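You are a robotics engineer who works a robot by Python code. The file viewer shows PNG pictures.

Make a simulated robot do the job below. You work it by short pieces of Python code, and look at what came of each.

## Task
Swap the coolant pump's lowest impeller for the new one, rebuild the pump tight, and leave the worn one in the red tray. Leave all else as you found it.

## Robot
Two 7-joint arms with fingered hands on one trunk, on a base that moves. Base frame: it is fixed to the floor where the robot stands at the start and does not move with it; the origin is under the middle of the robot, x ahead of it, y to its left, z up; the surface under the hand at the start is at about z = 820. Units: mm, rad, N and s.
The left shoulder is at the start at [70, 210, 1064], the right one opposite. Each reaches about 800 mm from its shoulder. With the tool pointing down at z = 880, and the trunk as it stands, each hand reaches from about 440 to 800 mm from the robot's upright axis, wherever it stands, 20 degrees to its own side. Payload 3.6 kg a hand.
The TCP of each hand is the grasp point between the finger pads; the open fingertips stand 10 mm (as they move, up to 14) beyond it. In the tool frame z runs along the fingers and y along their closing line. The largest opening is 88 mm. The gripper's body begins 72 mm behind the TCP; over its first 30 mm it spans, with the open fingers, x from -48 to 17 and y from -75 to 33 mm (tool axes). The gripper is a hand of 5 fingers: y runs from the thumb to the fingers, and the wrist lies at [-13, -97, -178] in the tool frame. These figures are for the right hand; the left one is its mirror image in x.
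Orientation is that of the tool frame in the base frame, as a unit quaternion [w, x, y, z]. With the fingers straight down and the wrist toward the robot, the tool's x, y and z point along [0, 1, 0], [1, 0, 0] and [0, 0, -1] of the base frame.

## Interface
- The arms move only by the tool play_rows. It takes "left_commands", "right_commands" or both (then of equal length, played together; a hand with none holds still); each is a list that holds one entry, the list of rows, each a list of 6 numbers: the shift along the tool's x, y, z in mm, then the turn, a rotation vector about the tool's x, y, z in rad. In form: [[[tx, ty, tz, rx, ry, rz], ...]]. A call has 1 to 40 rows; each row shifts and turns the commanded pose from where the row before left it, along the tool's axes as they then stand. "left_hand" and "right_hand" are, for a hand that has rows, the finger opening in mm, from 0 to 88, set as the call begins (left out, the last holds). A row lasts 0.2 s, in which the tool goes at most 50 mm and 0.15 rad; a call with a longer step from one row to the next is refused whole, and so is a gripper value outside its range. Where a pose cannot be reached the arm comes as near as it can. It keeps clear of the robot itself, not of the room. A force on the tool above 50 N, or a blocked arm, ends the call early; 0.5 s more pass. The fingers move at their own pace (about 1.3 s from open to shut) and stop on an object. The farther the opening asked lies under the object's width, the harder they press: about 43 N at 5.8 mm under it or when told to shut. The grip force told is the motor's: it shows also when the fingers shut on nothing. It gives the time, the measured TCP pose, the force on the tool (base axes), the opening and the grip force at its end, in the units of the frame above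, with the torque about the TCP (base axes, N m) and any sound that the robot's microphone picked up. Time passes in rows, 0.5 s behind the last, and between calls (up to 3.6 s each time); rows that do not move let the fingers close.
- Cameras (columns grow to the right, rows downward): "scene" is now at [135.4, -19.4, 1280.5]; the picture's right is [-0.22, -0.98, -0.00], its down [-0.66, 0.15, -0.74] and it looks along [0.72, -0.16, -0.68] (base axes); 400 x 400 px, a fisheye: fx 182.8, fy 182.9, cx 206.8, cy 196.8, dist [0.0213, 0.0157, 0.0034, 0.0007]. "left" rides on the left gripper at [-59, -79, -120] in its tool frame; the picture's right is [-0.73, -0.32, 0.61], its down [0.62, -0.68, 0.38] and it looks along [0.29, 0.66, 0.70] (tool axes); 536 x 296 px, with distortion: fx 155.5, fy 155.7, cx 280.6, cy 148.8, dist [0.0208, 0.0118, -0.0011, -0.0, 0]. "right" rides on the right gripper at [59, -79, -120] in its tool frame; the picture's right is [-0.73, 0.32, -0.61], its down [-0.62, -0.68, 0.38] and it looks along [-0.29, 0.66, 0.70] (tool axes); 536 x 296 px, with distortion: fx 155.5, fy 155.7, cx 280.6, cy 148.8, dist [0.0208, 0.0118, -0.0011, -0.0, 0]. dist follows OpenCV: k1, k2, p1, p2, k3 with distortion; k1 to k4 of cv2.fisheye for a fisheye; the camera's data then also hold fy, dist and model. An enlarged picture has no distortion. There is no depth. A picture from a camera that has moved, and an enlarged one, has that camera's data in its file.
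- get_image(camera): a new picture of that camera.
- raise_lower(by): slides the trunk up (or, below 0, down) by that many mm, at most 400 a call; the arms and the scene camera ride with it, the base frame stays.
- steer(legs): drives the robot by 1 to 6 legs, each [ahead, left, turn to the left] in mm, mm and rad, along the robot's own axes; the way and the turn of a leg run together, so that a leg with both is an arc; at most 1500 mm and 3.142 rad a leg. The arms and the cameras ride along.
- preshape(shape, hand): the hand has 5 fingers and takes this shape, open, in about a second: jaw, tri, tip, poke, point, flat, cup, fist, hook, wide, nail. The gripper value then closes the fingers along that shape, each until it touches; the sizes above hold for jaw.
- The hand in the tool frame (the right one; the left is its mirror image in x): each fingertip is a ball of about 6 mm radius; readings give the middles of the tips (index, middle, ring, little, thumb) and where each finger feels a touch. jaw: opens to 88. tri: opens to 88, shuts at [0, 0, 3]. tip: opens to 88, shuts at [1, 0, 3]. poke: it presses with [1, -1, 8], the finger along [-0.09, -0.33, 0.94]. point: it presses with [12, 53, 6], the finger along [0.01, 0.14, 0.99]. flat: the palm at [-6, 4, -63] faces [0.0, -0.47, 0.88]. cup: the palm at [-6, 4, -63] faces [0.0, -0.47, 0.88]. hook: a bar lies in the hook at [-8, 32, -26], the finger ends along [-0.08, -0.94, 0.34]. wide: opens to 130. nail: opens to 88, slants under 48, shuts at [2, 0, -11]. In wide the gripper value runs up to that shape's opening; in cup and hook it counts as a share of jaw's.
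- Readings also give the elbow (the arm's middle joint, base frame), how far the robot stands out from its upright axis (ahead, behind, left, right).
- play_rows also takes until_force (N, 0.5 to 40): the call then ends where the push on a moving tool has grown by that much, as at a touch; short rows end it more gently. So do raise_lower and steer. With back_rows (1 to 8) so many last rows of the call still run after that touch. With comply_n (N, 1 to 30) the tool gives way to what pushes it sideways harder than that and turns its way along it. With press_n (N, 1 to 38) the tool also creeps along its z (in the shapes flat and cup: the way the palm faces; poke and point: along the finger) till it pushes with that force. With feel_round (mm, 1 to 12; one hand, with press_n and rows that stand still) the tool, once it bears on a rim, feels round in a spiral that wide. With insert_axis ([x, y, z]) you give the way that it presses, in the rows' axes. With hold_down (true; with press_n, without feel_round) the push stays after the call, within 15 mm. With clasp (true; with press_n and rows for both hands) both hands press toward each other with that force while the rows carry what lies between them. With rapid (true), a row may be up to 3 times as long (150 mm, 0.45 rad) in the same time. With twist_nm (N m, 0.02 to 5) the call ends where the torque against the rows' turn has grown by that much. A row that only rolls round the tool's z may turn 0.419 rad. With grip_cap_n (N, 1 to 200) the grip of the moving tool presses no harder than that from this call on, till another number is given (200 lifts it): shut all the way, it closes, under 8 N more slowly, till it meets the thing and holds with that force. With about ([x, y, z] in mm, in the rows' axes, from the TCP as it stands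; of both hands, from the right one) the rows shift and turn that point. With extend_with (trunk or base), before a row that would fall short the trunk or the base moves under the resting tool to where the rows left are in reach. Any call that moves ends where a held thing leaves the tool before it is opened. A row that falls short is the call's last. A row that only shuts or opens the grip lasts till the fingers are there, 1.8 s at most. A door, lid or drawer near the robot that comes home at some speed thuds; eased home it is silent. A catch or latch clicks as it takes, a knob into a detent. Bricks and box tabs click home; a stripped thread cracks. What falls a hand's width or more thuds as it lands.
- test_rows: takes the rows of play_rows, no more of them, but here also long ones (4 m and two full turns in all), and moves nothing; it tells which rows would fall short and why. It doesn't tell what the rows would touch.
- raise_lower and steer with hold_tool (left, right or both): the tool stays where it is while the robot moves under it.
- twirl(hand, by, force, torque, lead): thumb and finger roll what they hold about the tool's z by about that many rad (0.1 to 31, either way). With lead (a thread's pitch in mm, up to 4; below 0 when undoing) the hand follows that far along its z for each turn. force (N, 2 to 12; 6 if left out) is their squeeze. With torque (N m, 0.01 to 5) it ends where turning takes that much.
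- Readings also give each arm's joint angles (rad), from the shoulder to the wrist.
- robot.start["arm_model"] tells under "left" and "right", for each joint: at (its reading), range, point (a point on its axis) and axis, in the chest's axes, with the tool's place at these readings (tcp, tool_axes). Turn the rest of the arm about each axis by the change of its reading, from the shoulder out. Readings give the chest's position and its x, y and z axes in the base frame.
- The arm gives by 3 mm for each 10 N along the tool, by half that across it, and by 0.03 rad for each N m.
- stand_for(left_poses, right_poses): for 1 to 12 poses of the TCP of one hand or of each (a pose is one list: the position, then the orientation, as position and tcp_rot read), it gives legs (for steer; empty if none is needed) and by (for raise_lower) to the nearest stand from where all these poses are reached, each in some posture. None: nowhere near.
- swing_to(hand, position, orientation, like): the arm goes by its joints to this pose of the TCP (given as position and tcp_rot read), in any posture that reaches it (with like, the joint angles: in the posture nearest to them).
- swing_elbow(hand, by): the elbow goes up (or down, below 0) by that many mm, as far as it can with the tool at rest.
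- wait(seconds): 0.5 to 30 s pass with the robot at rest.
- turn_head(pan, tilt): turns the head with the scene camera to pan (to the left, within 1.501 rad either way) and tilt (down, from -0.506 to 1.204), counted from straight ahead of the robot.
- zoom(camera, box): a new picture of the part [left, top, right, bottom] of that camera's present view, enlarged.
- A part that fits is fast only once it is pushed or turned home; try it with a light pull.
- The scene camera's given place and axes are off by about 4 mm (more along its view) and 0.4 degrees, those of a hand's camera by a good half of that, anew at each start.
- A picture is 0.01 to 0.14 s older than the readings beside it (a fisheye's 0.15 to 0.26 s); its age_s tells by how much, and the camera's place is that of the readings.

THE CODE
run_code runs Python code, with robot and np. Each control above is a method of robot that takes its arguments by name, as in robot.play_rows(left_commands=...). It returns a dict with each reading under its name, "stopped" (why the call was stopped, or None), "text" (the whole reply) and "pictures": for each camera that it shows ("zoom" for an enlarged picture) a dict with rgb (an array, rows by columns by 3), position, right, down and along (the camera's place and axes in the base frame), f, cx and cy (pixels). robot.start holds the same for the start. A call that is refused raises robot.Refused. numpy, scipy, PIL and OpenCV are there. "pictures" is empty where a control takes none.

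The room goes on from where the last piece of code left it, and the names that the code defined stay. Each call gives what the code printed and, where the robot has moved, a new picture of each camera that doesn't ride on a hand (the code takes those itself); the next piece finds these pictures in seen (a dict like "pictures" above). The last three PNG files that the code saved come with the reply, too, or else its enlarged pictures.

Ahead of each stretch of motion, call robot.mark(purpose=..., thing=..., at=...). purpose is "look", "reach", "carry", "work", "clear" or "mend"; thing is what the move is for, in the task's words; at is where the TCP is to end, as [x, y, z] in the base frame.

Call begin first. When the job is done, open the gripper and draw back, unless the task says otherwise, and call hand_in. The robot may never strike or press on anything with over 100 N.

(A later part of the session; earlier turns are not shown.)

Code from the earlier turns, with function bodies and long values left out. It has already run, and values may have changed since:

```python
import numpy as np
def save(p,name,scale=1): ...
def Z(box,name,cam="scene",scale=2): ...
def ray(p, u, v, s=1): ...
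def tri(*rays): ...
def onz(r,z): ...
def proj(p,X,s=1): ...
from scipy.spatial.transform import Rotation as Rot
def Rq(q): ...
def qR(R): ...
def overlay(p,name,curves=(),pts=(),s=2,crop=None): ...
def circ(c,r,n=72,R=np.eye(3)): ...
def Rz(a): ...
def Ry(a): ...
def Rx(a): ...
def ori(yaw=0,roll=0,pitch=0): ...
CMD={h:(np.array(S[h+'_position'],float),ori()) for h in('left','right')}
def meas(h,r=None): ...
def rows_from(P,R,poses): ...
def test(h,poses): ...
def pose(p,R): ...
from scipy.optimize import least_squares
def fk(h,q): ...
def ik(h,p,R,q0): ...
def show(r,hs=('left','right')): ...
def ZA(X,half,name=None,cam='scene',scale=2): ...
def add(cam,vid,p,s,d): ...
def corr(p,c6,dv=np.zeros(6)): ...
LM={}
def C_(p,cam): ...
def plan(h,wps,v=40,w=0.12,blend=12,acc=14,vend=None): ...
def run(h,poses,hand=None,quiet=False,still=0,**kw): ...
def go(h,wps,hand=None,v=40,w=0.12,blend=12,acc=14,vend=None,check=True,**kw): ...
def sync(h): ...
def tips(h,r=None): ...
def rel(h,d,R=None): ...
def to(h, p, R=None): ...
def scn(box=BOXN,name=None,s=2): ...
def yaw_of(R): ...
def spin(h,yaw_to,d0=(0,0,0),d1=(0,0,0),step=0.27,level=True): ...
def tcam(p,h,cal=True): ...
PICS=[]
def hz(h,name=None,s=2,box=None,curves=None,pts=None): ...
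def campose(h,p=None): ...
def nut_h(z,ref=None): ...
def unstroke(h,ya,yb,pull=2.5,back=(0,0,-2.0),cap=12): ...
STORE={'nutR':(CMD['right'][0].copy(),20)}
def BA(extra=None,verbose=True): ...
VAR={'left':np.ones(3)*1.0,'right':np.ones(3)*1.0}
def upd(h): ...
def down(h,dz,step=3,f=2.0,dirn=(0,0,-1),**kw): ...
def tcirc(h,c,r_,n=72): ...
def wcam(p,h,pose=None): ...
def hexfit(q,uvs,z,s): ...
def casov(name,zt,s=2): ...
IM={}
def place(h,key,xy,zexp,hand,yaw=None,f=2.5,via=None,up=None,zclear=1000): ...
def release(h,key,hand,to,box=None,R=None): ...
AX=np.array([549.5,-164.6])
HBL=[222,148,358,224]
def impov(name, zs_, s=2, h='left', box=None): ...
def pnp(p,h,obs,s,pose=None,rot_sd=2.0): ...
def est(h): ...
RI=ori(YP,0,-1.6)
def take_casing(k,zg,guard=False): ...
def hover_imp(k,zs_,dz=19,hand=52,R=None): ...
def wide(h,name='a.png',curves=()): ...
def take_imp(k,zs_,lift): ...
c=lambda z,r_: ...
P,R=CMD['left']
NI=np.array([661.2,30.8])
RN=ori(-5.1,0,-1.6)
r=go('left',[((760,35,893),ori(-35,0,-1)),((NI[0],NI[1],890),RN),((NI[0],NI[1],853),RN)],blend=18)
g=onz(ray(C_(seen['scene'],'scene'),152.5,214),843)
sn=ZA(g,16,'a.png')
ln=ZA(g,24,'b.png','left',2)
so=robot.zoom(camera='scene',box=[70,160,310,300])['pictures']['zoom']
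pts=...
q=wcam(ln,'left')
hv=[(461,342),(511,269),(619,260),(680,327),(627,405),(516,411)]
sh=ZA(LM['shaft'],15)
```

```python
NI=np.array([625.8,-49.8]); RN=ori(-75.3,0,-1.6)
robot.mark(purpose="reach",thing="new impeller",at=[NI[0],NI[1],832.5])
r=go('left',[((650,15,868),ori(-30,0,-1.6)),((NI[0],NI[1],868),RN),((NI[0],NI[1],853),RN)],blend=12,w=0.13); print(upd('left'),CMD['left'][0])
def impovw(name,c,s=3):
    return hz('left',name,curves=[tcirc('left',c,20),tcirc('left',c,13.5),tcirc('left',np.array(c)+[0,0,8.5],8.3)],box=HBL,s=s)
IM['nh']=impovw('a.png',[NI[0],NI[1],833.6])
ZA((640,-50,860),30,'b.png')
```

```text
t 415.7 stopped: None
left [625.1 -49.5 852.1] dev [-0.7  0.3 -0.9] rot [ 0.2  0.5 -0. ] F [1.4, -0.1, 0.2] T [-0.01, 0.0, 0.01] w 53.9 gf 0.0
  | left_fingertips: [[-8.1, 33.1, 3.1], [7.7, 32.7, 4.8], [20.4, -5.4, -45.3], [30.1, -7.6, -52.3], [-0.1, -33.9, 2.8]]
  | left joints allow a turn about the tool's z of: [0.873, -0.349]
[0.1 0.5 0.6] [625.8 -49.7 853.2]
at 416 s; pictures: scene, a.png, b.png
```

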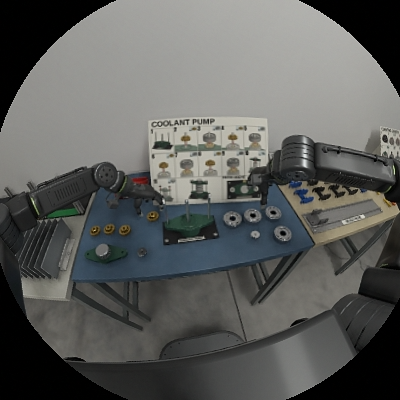

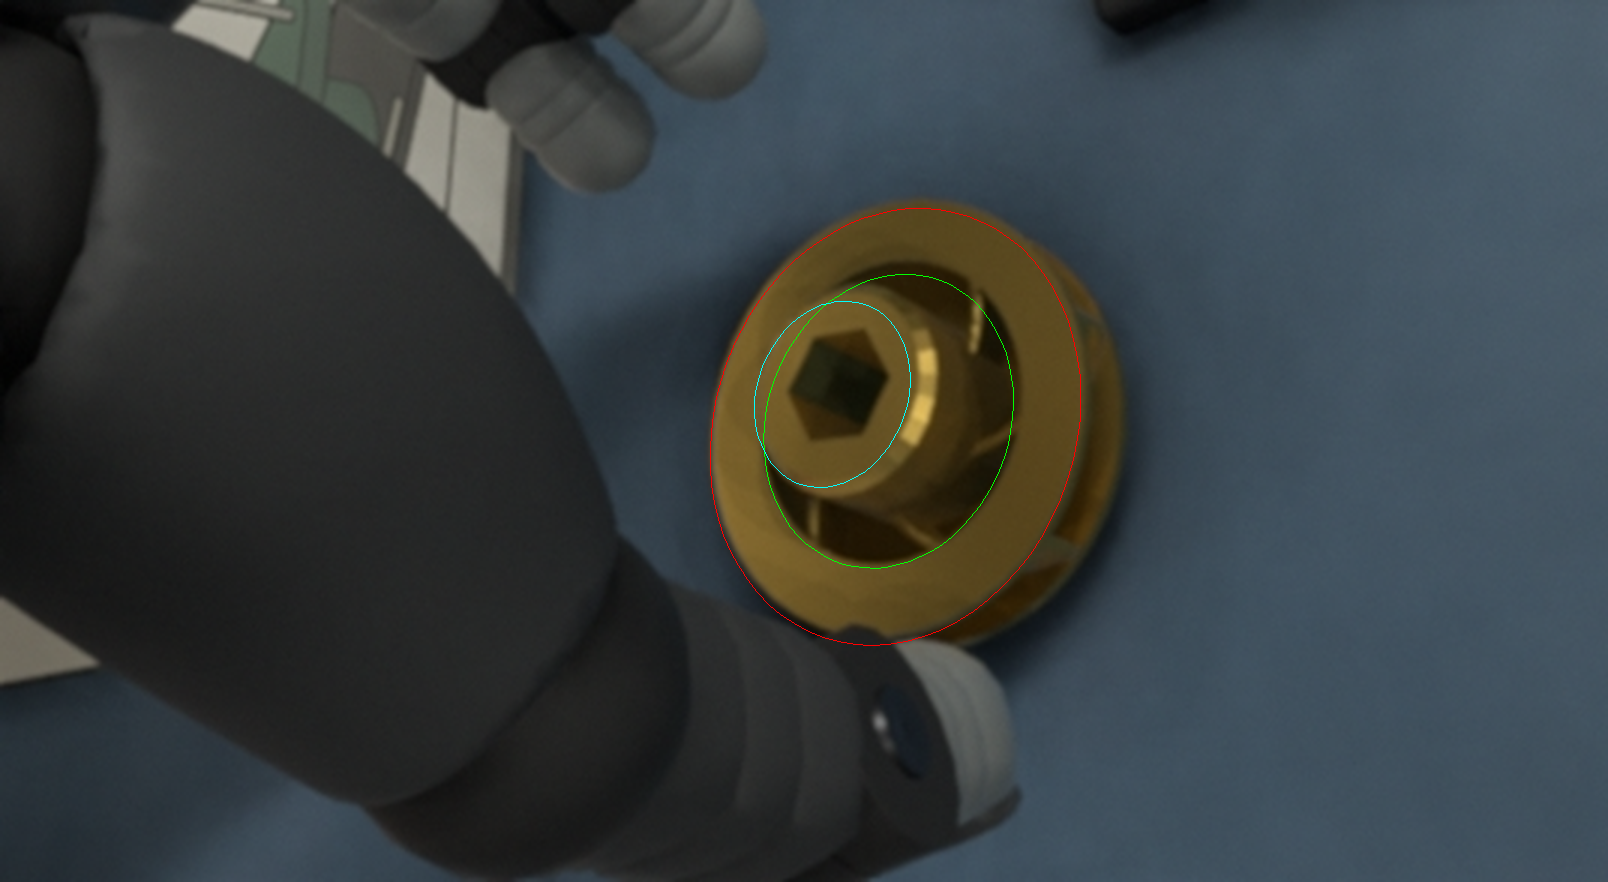

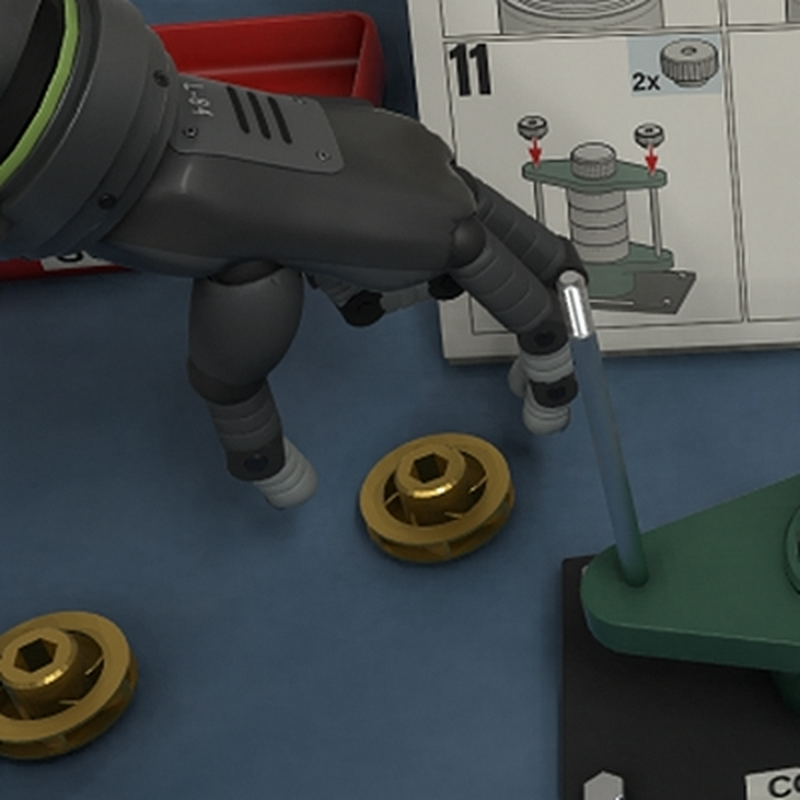

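```python
print(r['left_elbow'])
NI=NI+[-0.7,-0.6]
r=go('left',[((NI[0],NI[1],832.6),None)],v=10,acc=6,quiet=True,still=2); print(r['left_mean force'],r.get('left_touch'))
r=run('left',[],hand=0,still=2,grip_cap_n=8,quiet=True); print(r['left_mean force'],r.get('left_touch'),r['left_grip_width'])
IM['na']=impov('a.png',-1,s=3)
t=r['left_touch']; assert all(t[i] is not None and t[i][2]<5.5 for i in(0,1,4)) and r['left_grip_width']>31
robot.mark(purpose="carry",thing="new impeller",at=[AX[0],AX[1],885])
r=go('left',[((NI[0],NI[1],880),None),((618,-48,995),ori(-62,0,-1.6)),((AX[0]+5,AX[1]+15,1000),RI),((AX[0],AX[1],994),RI),((AX[0],AX[1],973),RI)],blend=12,w=0.13); print(upd('left'),CMD['left'][0])
IM['nb']=impov('b.png',-1,s=3)
w=wide('left','c.png')
```

```text
[401.4, 252.2, 1079.2]
[0.06, -0.03, 0.18] None
[0.17, -0.09, -0.08] [[-6.8, 17.1, 2.8], [5.3, 17.2, 2.7], None, None, [-0.9, -20.8, 3.3]] 32.9
t 422.3 stopped: None
left [ 550.8 -166.6  972.8] dev [ 1.3 -2.  -0.2] rot [ 0.2  0.1 -0. ] F [-0.3, 0.7, -0.6] T [0.0, -0.03, -0.02] w 33.0 gf 8.0
  | left_fingertips: [[-7.4, 20.4, 3.3], [8.1, 21.4, 3.2], [21.1, -4.4, -54.7], [31.5, -3.9, -58.6], [1.2, -24.3, 1.8]]
  | left_touch: [[-6.5, 18.4, 3.6], [6.2, 16.7, 2.5], -, -, [-0.9, -21.0, 3.9]]
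  | left joints allow a turn about the tool's z of: [2.269, -0.873]
[ 1.9 -2.3  0.9] [ 550.  -165.2  973.3]
{'shaft': (778, 509), 'tipL': (393, 719), 'tipR': (1105, 172), 'boltBR': (1323, 317), 'labTR': (1416, 713), 'labBR': (1458, 768), 'boltFR': (1597, 610)}
at 422 s; pictures: scene, a.png, b.png, c.png
```

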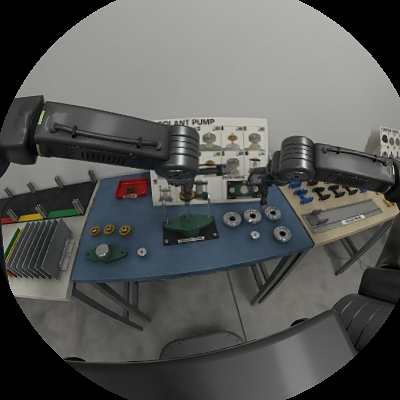

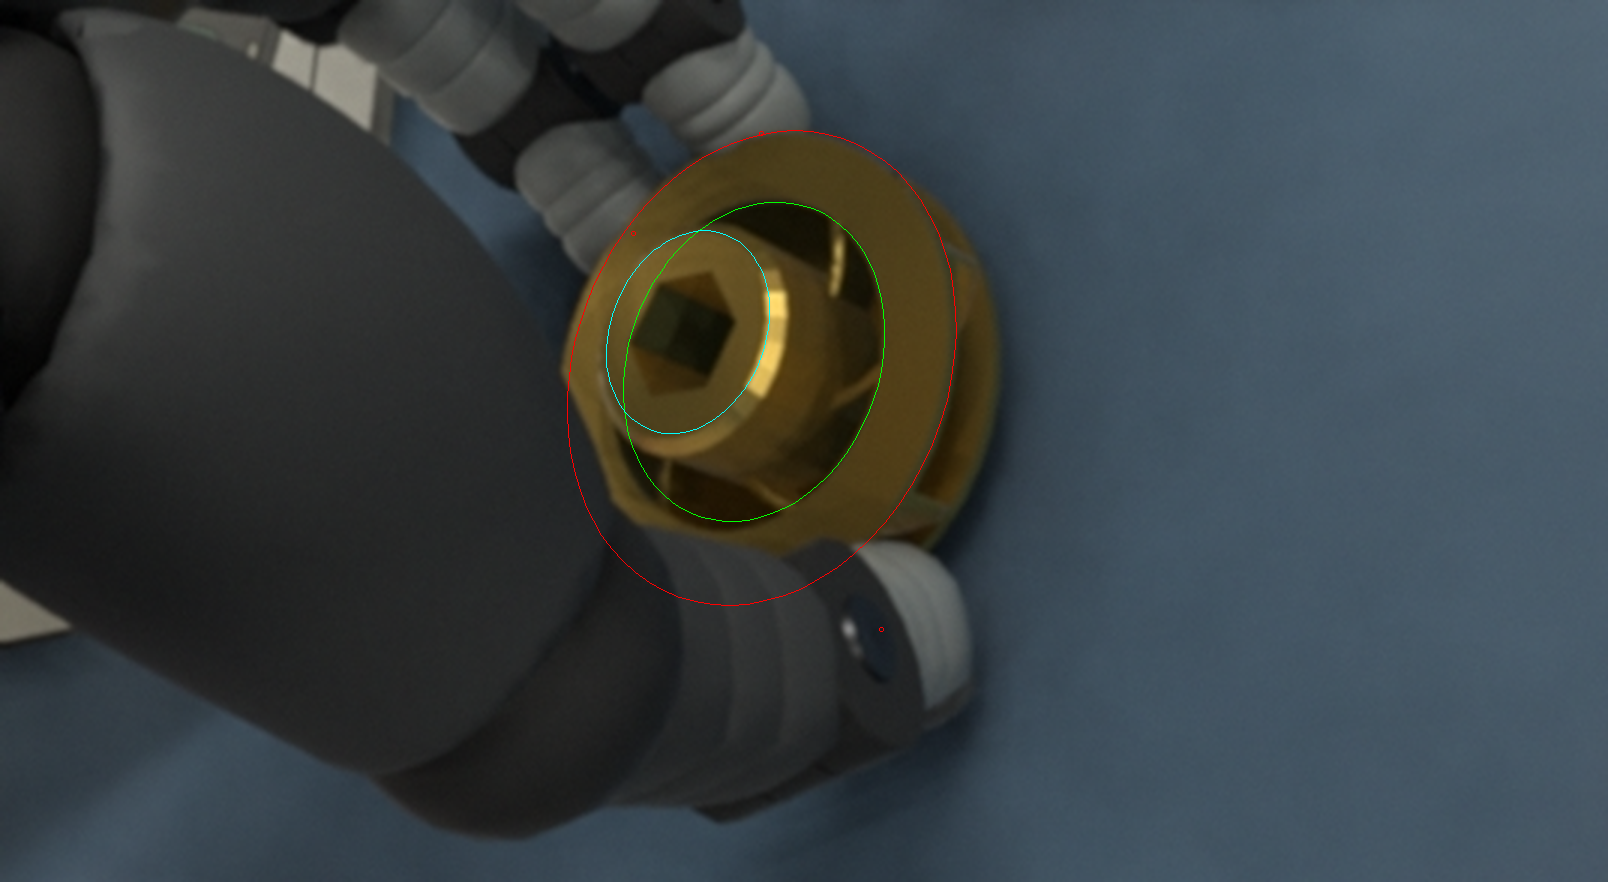

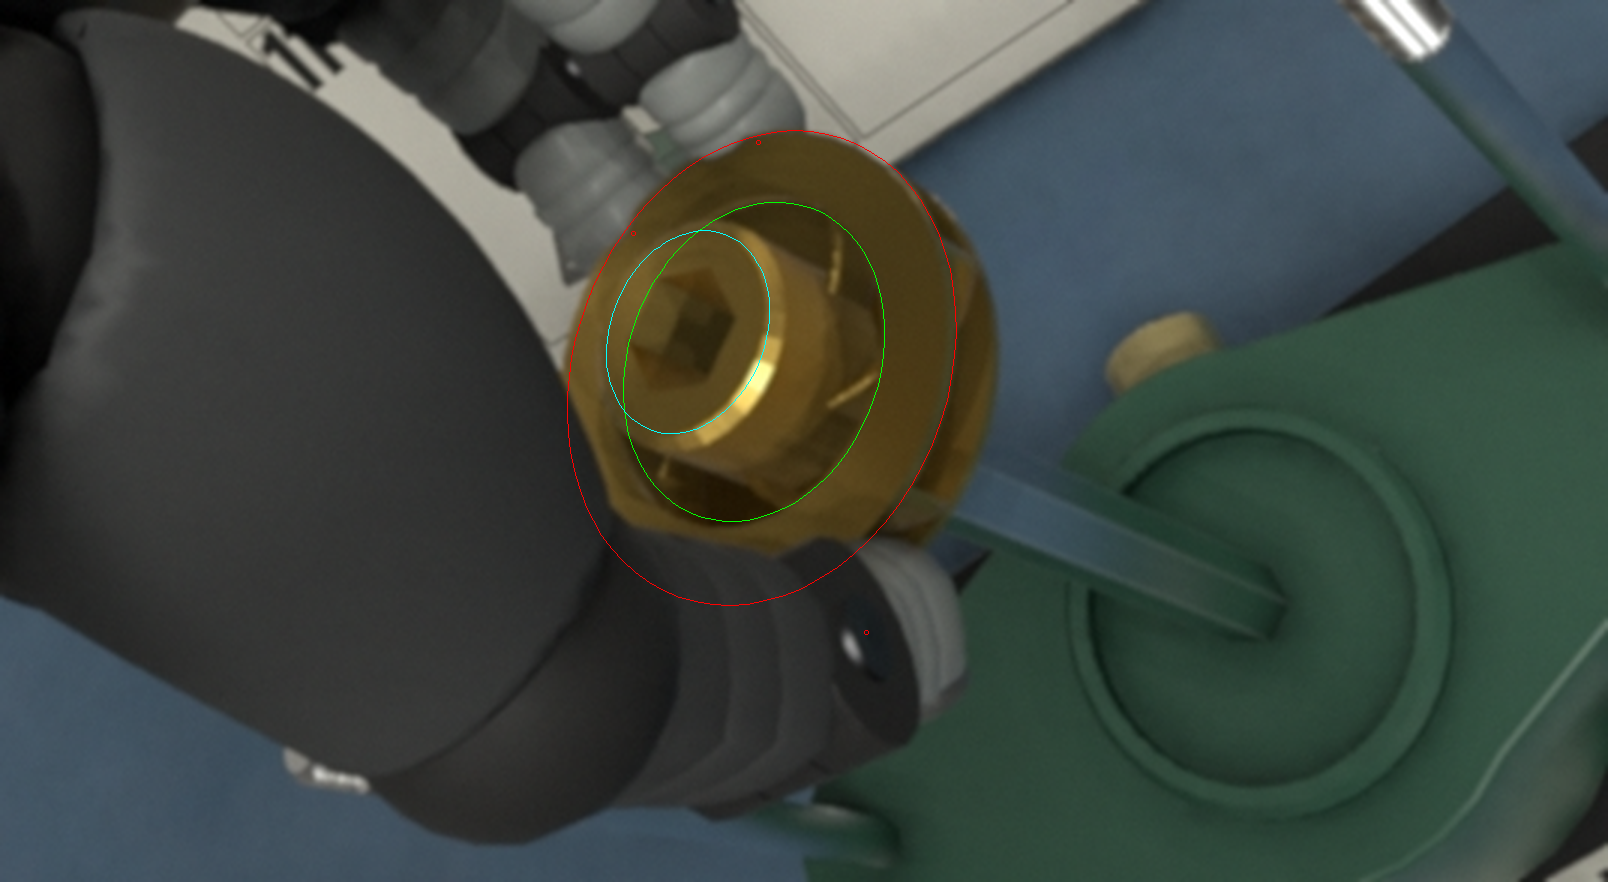

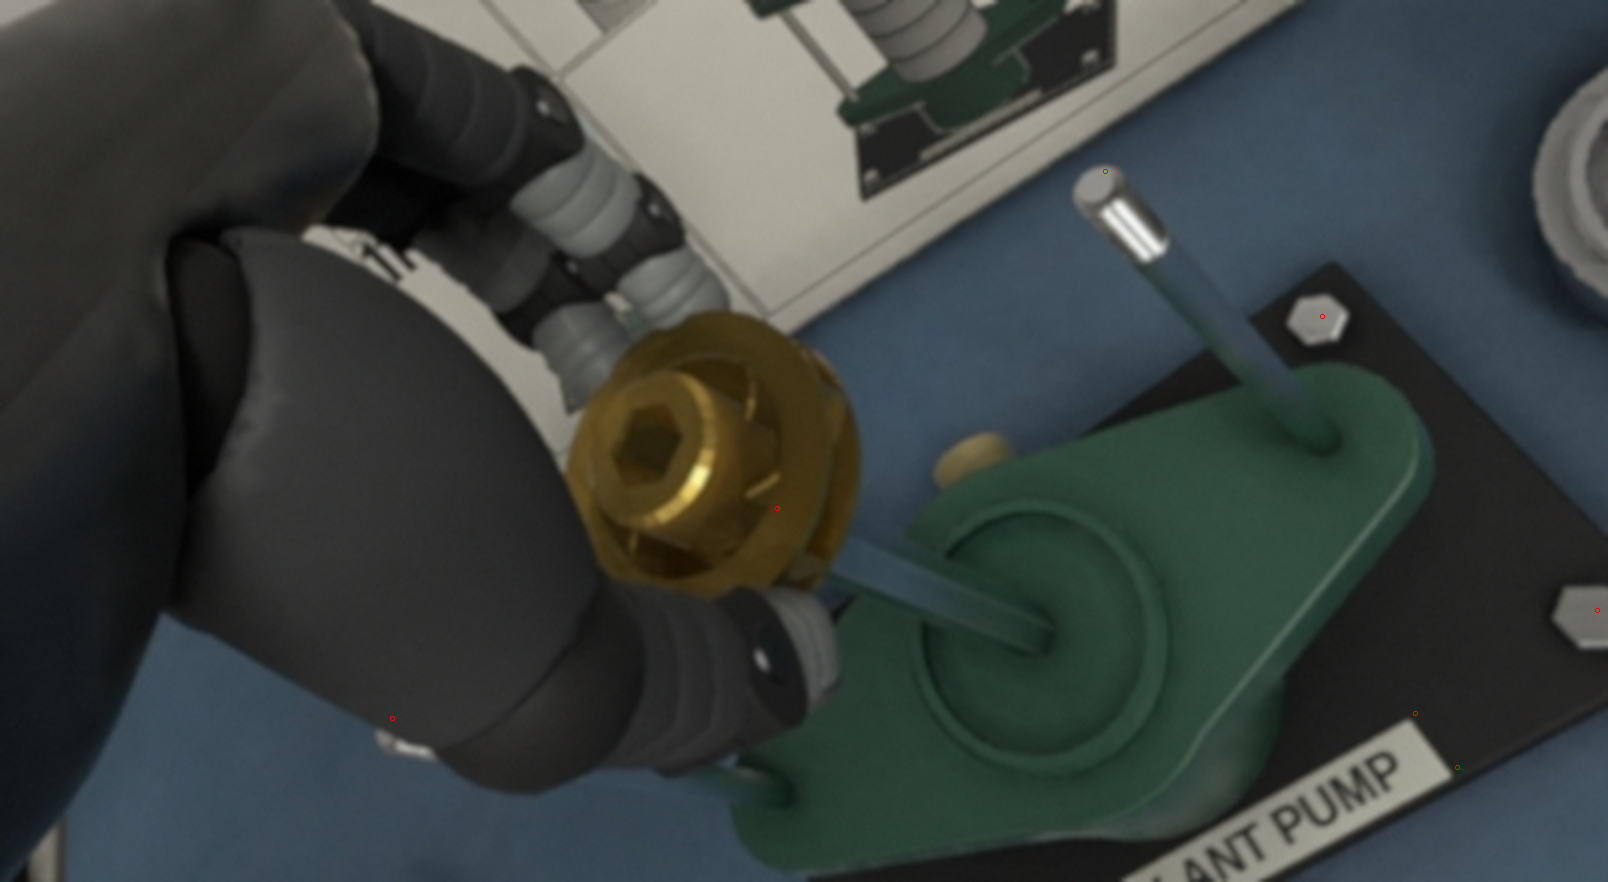

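```python
pp=pnp(w,'left',{'tipR':(1098,184),'tipL':(385,733),'boltBR':(1316,318),'boltFR':(1592,616),'labTR':(1410,719),'labBR':(1452,775)},3,meas('left'))
q=wcam(IM['nb'],'left',pp)
for dz in(9,10,11): print(dz,hexfit(q,[(707,266),(734,320),(705,384),(650,390),(627,338),(655,279)],pp[0][2]+dz,3))
# reference: impeller 4 while still on the shaft (hand pose from its landmarks)
print(LM['shaft'],AX)
c=np.array([AX[0],AX[1],869.])
overlay(q,'a.png',[circ(c+[0,0,3],21.5),circ(c+[0,0,3],23.7),circ(c,5.2,6),circ(c+[0,0,60],5.2,6)],s=3)
```

```text
pnp [ 551.  -166.8  972.7] rot [-1.1  2.2 -0.6] sd [0.2 0.2 0.3] res [-0.7  0.1 -0.2 -0.5  0.7  1.4 -0.1  0.1  0.5 -0.1  0.4 -0.7]
9 (array([ 551.7, -166. ,  981.7]), array([5.5, 5.6, 5.8, 5.4, 5.5, 5.6]), np.float64(1.1600253590157903))
10 (array([ 550.9, -166.5,  982.7]), array([5.5, 5.5, 5.7, 5.3, 5.5, 5.5]), np.float64(1.1600253590157712))
11 (array([ 550.2, -167.1,  983.7]), array([5.4, 5.5, 5.7, 5.3, 5.4, 5.5]), np.float64(1.1600253590158125))
[ 549.3 -164.6  954.8] [ 549.5 -164.6]
at 422 s; pictures: a.png
```

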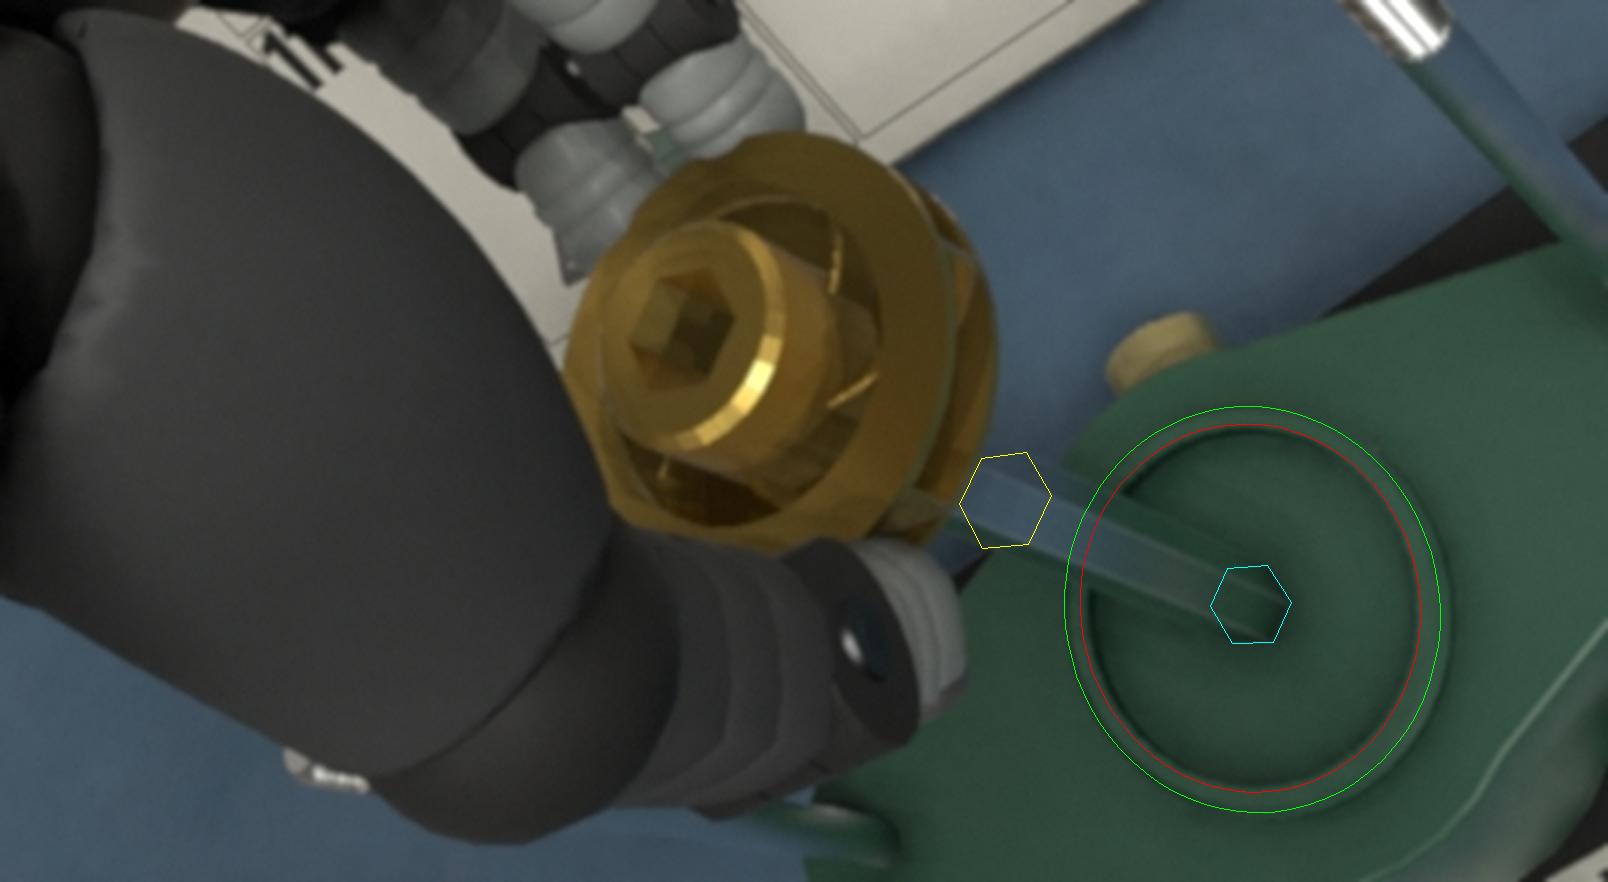

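```python
CMD['left']=(pp[0],CMD['left'][1]); VAR['left']=np.ones(3)*0.08
P,R=CMD['left']; R2=Rz(-1)@R
T=P+[-1.5,1.9,0]
poses=[(T+[0,0,-2],R2),(T+[0,0,-4.5],R2)]+[(T+[0,0,-4.5-1.8*i],R2) for i in range(1,11)]
r=run('left',poses,until_force=2.5)
IM['nc']=impov('a.png',-1,s=2)
```

```text
t 424.4 stopped: stopped in row 8 (left hand): the force on the tool changed by as much as was asked; the commanded pose now lies on the row's line, as far along as the tool got
left [ 549.3 -163.1  961.8] dev [0. 0. 0.] rot [0. 0. 0.] F [2.0, 0.1, 0.8] T [0.03, -0.03, -0.01] w 33.0 gf 7.8
  | left_fingertips: [[-7.1, 21.8, 2.8], [8.1, 21.4, 3.2], [21.1, -4.4, -54.7], [31.5, -3.9, -58.6], [1.2, -24.3, 1.8]]
  | left_touch: [[-6.3, 18.0, 2.7], [5.8, 18.0, 3.1], -, -, [-1.2, -19.5, 2.5]]
  | left joints allow a turn about the tool's z of: [2.269, -1.047]
  | stopped in row 8 (left hand): the force on the tool changed by as much as was asked; the commanded pose now lies on the row's line, as far along as the tool got
at 424 s; pictures: scene, a.png
```

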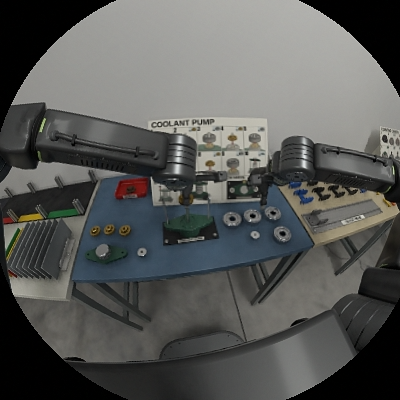

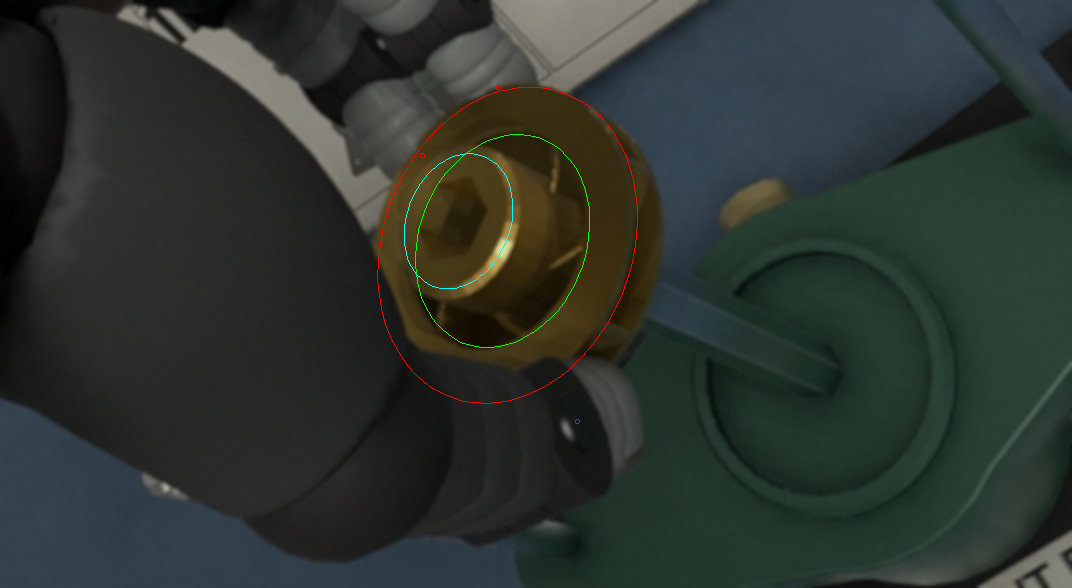

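```python
CMD['left']=(np.array([T[0],T[1],est('left')[2]]),R2)
w=wide('left','c.png')
ZA((AX[0],AX[1],955),15,'b.png')
```

```text
{'shaft': (732, 484), 'tipL': (334, 712), 'tipR': (1063, 118), 'boltBR': (1302, 292), 'labTR': (1403, 696), 'labBR': (1447, 752), 'boltFR': (1587, 586)}
at 424 s; pictures: c.png, b.png
```

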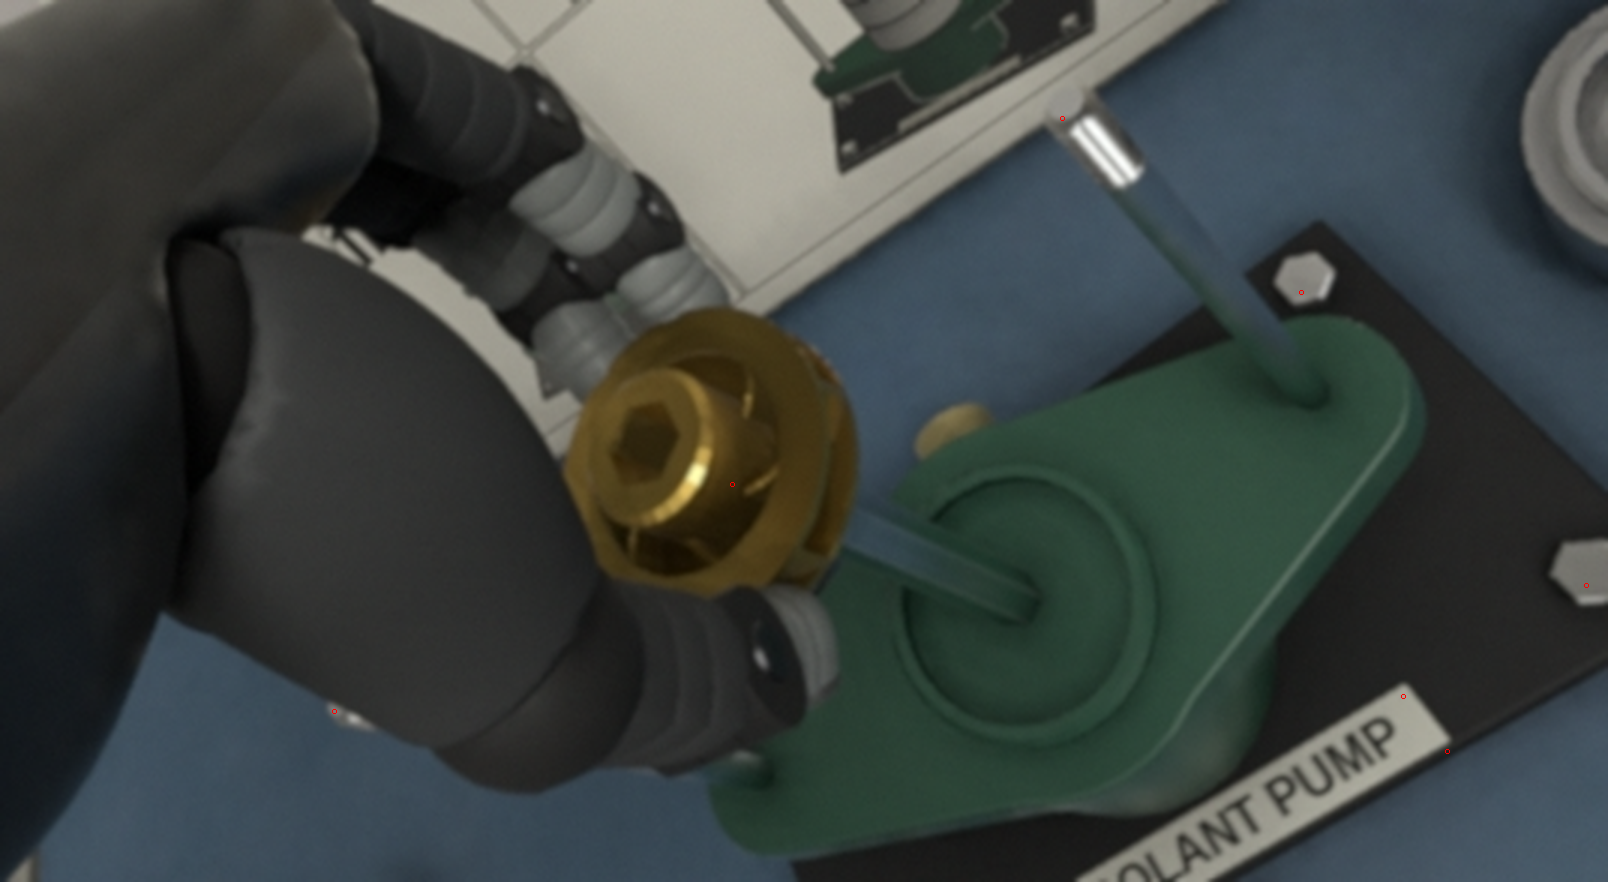

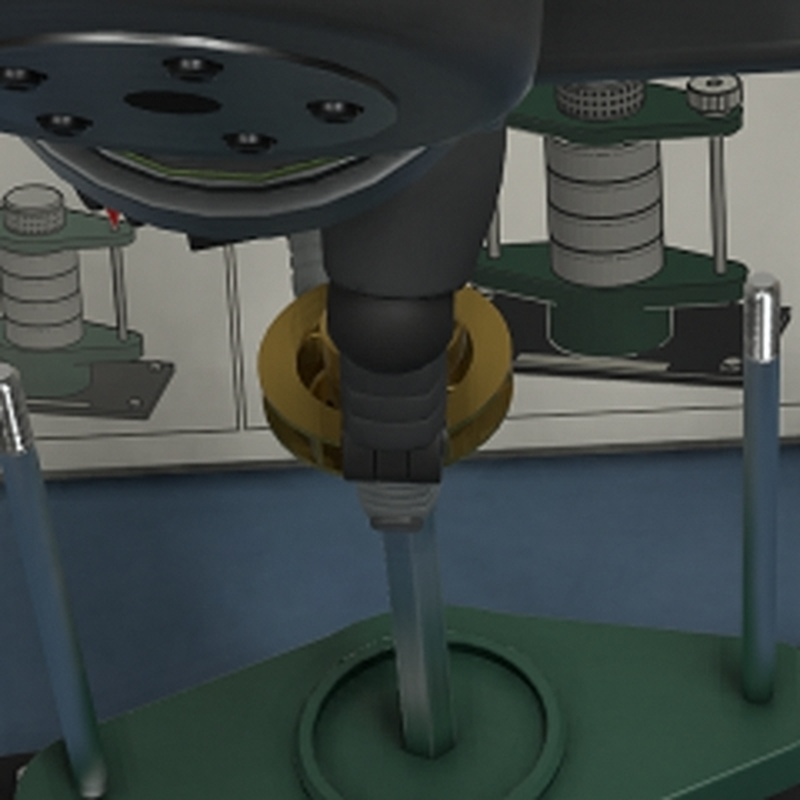

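```python
pp=pnp(w,'left',{'tipR':(1065,104),'boltBR':(1304,277),'boltFR':(1591,570),'labTR':(1407,683),'labBR':(1451,739)},3,meas('left'))
print(CMD['left'][0],r['left_force'])
```

```text
pnp [ 549.2 -163.6  961.6] rot [ 1.8  1.  -0.4] sd [0.4 0.2 0.6] res [ 0.1 -0.7  0.2  1.2 -0.   0.7 -0.2 -0.1 -0.1 -0.6]
[ 549.5 -164.9  962.7] [2.0, 0.1, 0.8]
at 424 s; pictures: none, as the robot has not moved
```

```python
CMD['left']=(np.array([549.0,-163.7,962.0]),CMD['left'][1])
P,R=CMD['left']; T=np.array([549.6,-164.4,962.0])
poses=[(T+[0,0,-0.5],R)]+[(T+[0,0,-0.5-2*i],R) for i in range(1,8)]
r=run('left',poses,until_force=4,still=2)
IM['nc']=impov('a.png',-1,s=2)
```

```text
t 425.9 stopped: stopped in row 5 (left hand): the force on the tool changed by as much as was asked; the commanded pose now lies on the row's line, as far along as the tool got
left [ 549.1 -164.6  959.1] dev [0. 0. 0.] rot [0. 0. 0.] F [1.3, -0.2, 0.1] T [-0.03, -0.03, 0.0] w 33.3 gf 8.2
  | left_fingertips: [[-7.1, 21.8, 2.8], [7.7, 22.1, 3.4], [21.1, -4.4, -54.7], [31.5, -3.9, -58.6], [0.3, -24.3, 1.6]]
  | left_touch: [[-6.7, 18.7, 2.6], [5.5, 18.0, 3.7], -, -, [-0.9, -20.0, 1.6]]
  | left joints allow a turn about the tool's z of: [2.269, -1.047]
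  | stopped in row 5 (left hand): the force on the tool changed by as much as was asked; the commanded pose now lies on the row's line, as far along as the tool got
at 426 s; pictures: scene, a.png
```

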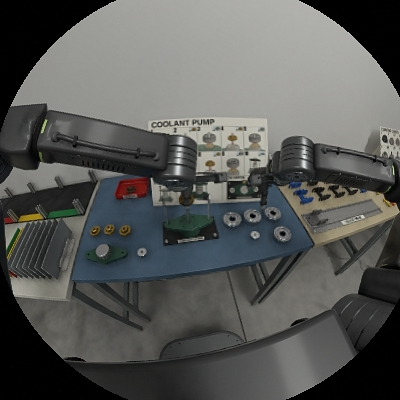

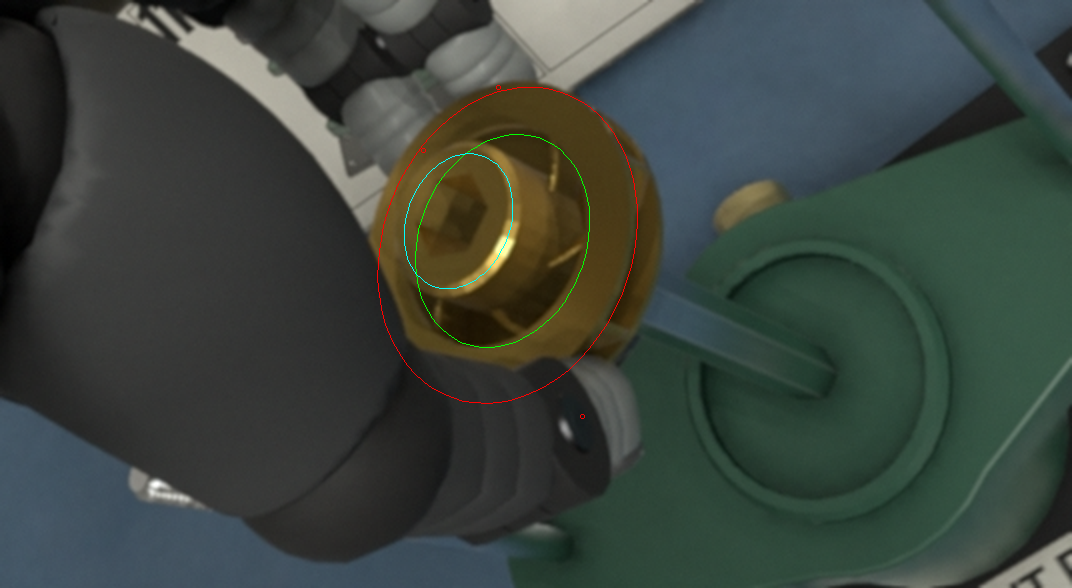

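```python
CMD['left']=(np.array([T[0],T[1],est('left')[2]]),R); print(CMD['left'][0])
w=wide('left','c.png')
hb=hz('left',None,box=[255,160,305,195]); save(hb,'a.png',3)
```

```text
[ 549.6 -164.4  960.7]
{'shaft': (726, 479), 'tipL': (325, 708), 'tipR': (1059, 107), 'boltBR': (1301, 287), 'labTR': (1403, 693), 'labBR': (1448, 749), 'boltFR': (1588, 582)}
at 426 s; pictures: c.png, a.png
```

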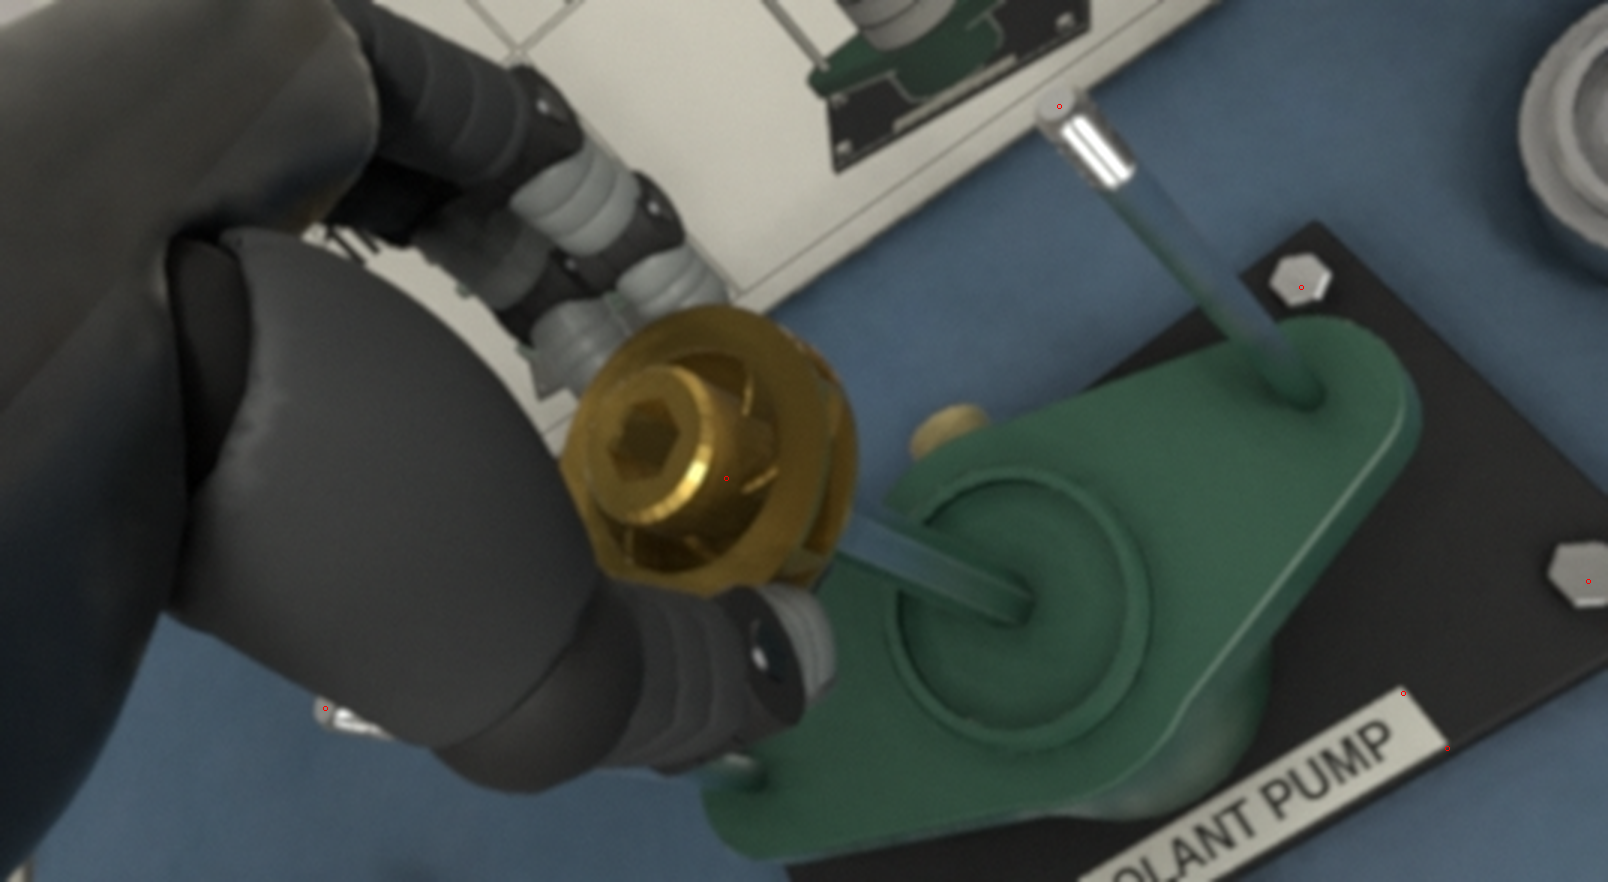

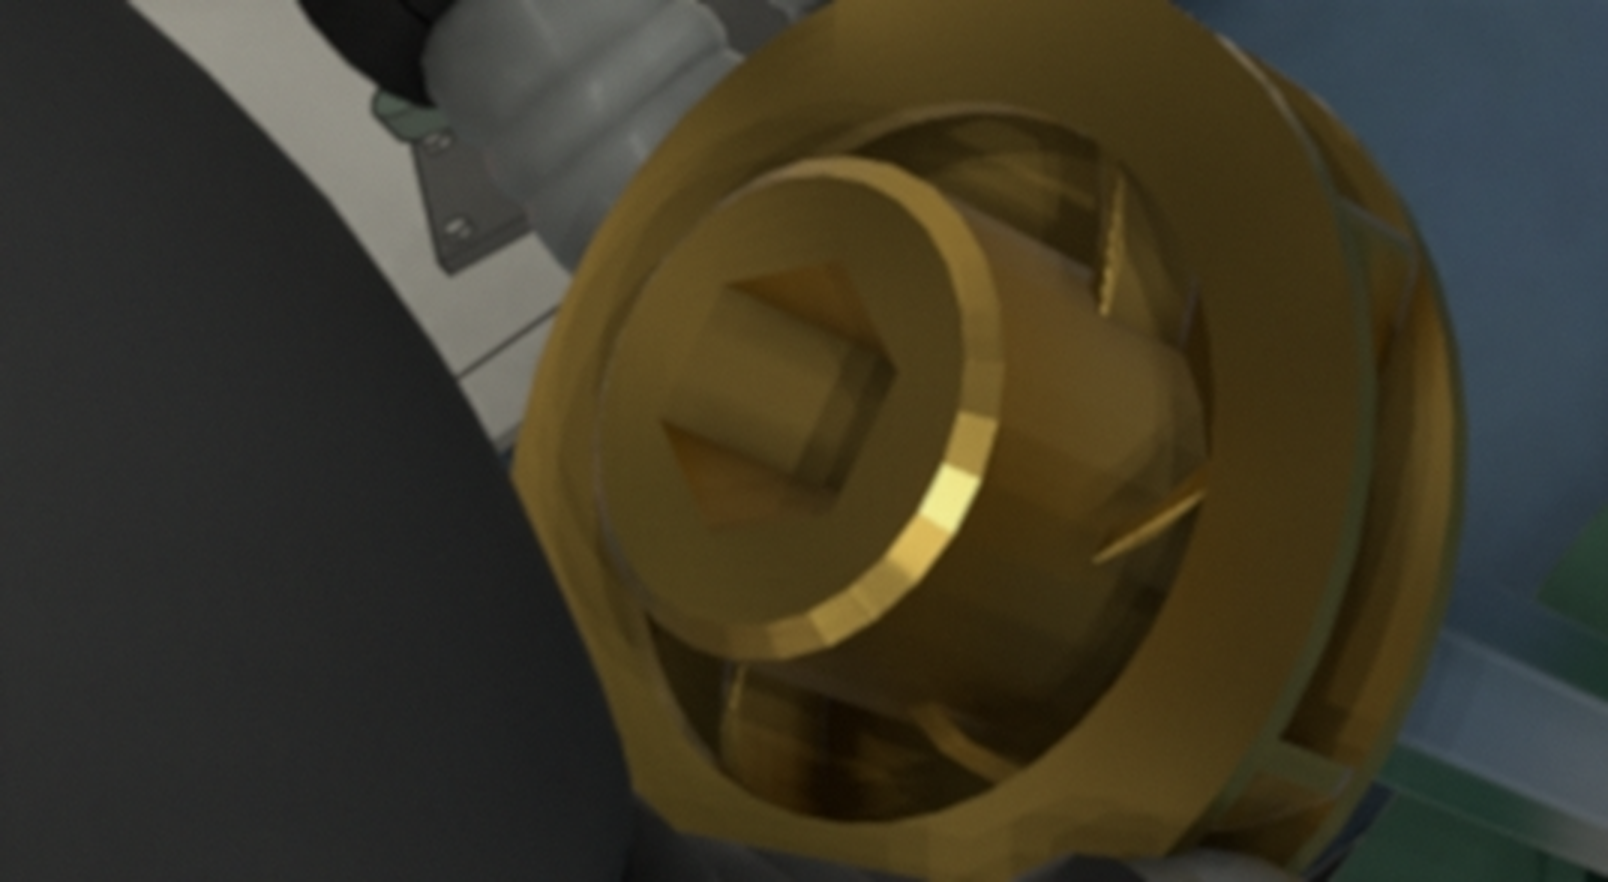

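```python
from scipy.ndimage import map_coordinates,gaussian_filter
def edgefit(q,circles,c0,tilt0=(0,0),wins=(10,6,4,3,2),fit_tilt=True,fit_geo=False,zprior=None,thr=2.0):
    # circles: list of (r,dz); q: camera in a frame with z up; returns centre, tilt (deg about x,y), geometry
    img=gaussian_filter(np.asarray(q['rgb'],float),(0.8,0.8,0)); H,W=img.shape[:2]
    G=np.array([c[:2] for c in circles],float); n=len(circles)
    x=np.r_[c0,tilt0,np.zeros(2*n)].astype(float); th=np.linspace(0,2*np.pi,150,endpoint=False)
    def pts(x,i,t):
        R=Rot.from_rotvec(np.radians([x[3],x[4],0])).as_matrix(); r_,dz=G[i]+x[5+2*i:7+2*i]
        return x[:3]+np.stack([r_*np.cos(t),r_*np.sin(t),dz+0*t],1)@R.T
    for win in wins:
        D=[]
        for i in range(n):
            t=th
            if len(circles[i])>2:
                a0,a1=np.radians(circles[i][2]); t=th[((th-a0)%(2*np.pi))<=((a1-a0)%(2*np.pi))]
            uv=proj(q,pts(x,i,t)); tg=proj(q,pts(x,i,t+1e-3))-uv; nn=np.stack([tg[:,1],-tg[:,0]],1); nn/=np.linalg.norm(nn,axis=1)[:,None]
            s=np.arange(-win,win+0.01,0.25); Pp=uv[:,None]+s[None,:,None]*nn[:,None]
            v=np.stack([map_coordinates(img[...,k],[Pp[...,1],Pp[...,0]],order=1,mode='nearest') for k in range(3)],-1)
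            g=np.linalg.norm(np.gradient(v,0.25,axis=1),axis=-1); gw=g*np.exp(-(s/win)**2/2)[None]; j=gw.argmax(1); gm=g[np.arange(len(t)),j]
            ok=(gm>thr)&(j>0)&(j<len(s)-1)&(uv[:,0]>2)&(uv[:,0]<W-3)&(uv[:,1]>2)&(uv[:,1]<H-3)
            D.append((t[ok],Pp[np.arange(len(t)),j][ok],nn[ok]))
        def res(x):
            r=[((proj(q,pts(x,i,t))-e)*nn).sum(1)/0.5 for i,(t,e,nn) in enumerate(D) if len(t)]
            pr=[(x[3:5]-tilt0)/(20 if fit_tilt else 1e-3),x[5:]/(0.5 if fit_geo else 1e-4),x[5:7]/1e-4]
            if zprior: pr.append([(x[2]-zprior[0])/zprior[1]])
            return np.concatenate(r+pr)
        o=least_squares(res,x,loss='cauchy',f_scale=1.0,x_scale=np.r_[1,1,1,1,1,np.ones(2*n)*(1 if fit_geo else 1e-3)]); x=o.x
    return x[:3],x[3:5],G+x[5:].reshape(-1,2),[pts(x,i,np.linspace(0,2*np.pi,90)) for i in range(n)],[len(d[0]) for d in D]
np.set_printoptions(precision=2,suppress=True)
def poseof(z):
    for h,zz,rr,c in PICS:
        if zz is z: return c[0],meas(h,rr)[1]
IG=[(20,0),(13.5,0),(8.2,8.5)]
pz=poseof(IM['nh']); q=wcam(IM['nh'],'left',pz)
c,t,g,cs,nn=edgefit(q,IG,[625.1,-50.4,833.6],fit_tilt=False,fit_geo=True,wins=(4,3,2,1.5)); print(c,t,g,nn)
overlay(q,'a.png',cs,s=3)
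IG=[tuple(x) for x in g]
pp=pnp(w,'left',{'tipR':(1058,104),'tipL':(325,710),'boltBR':(1299,278),'boltFR':(1588,573),'labTR':(1403,685),'labBR':(1448,743)},3,meas('left'))
q=wcam(hb,'left',pp)
c,t,g,cs,nn=edgefit(q,IG,[549.6,-164.4,pp[0][2]+2]); print(c,t,nn)
overlay(q,'b.png',cs,s=3)
print(hexfit(q,[(729,285),(836,262),(896,371),(830,508),(712,530),(664,424)],c[2]+IG[2][1],3))
```

```text
[624.82 -50.15 834.28] [-0.  0.] [[20.    0.  ]
 [13.83  0.08]
 [ 8.53  8.15]] [148, 147, 144]
pnp [ 549.65 -164.31  960.29] rot [ 0.45  2.71 -1.71] sd [0.19 0.14 0.28] res [-0.46 -0.12 -0.2  -0.72  0.89  1.23  0.12  0.47  0.25  0.47 -0.16 -0.91]
[ 549.67 -164.44  963.24] [ 1.34 -1.5 ] [76, 116, 146]
(array([ 549.34, -164.77,  971.4 ]), array([5.46, 5.35, 5.53, 5.41, 5.41, 5.44]), np.float64(0.603051430151974))
at 426 s; pictures: a.png, b.png
```

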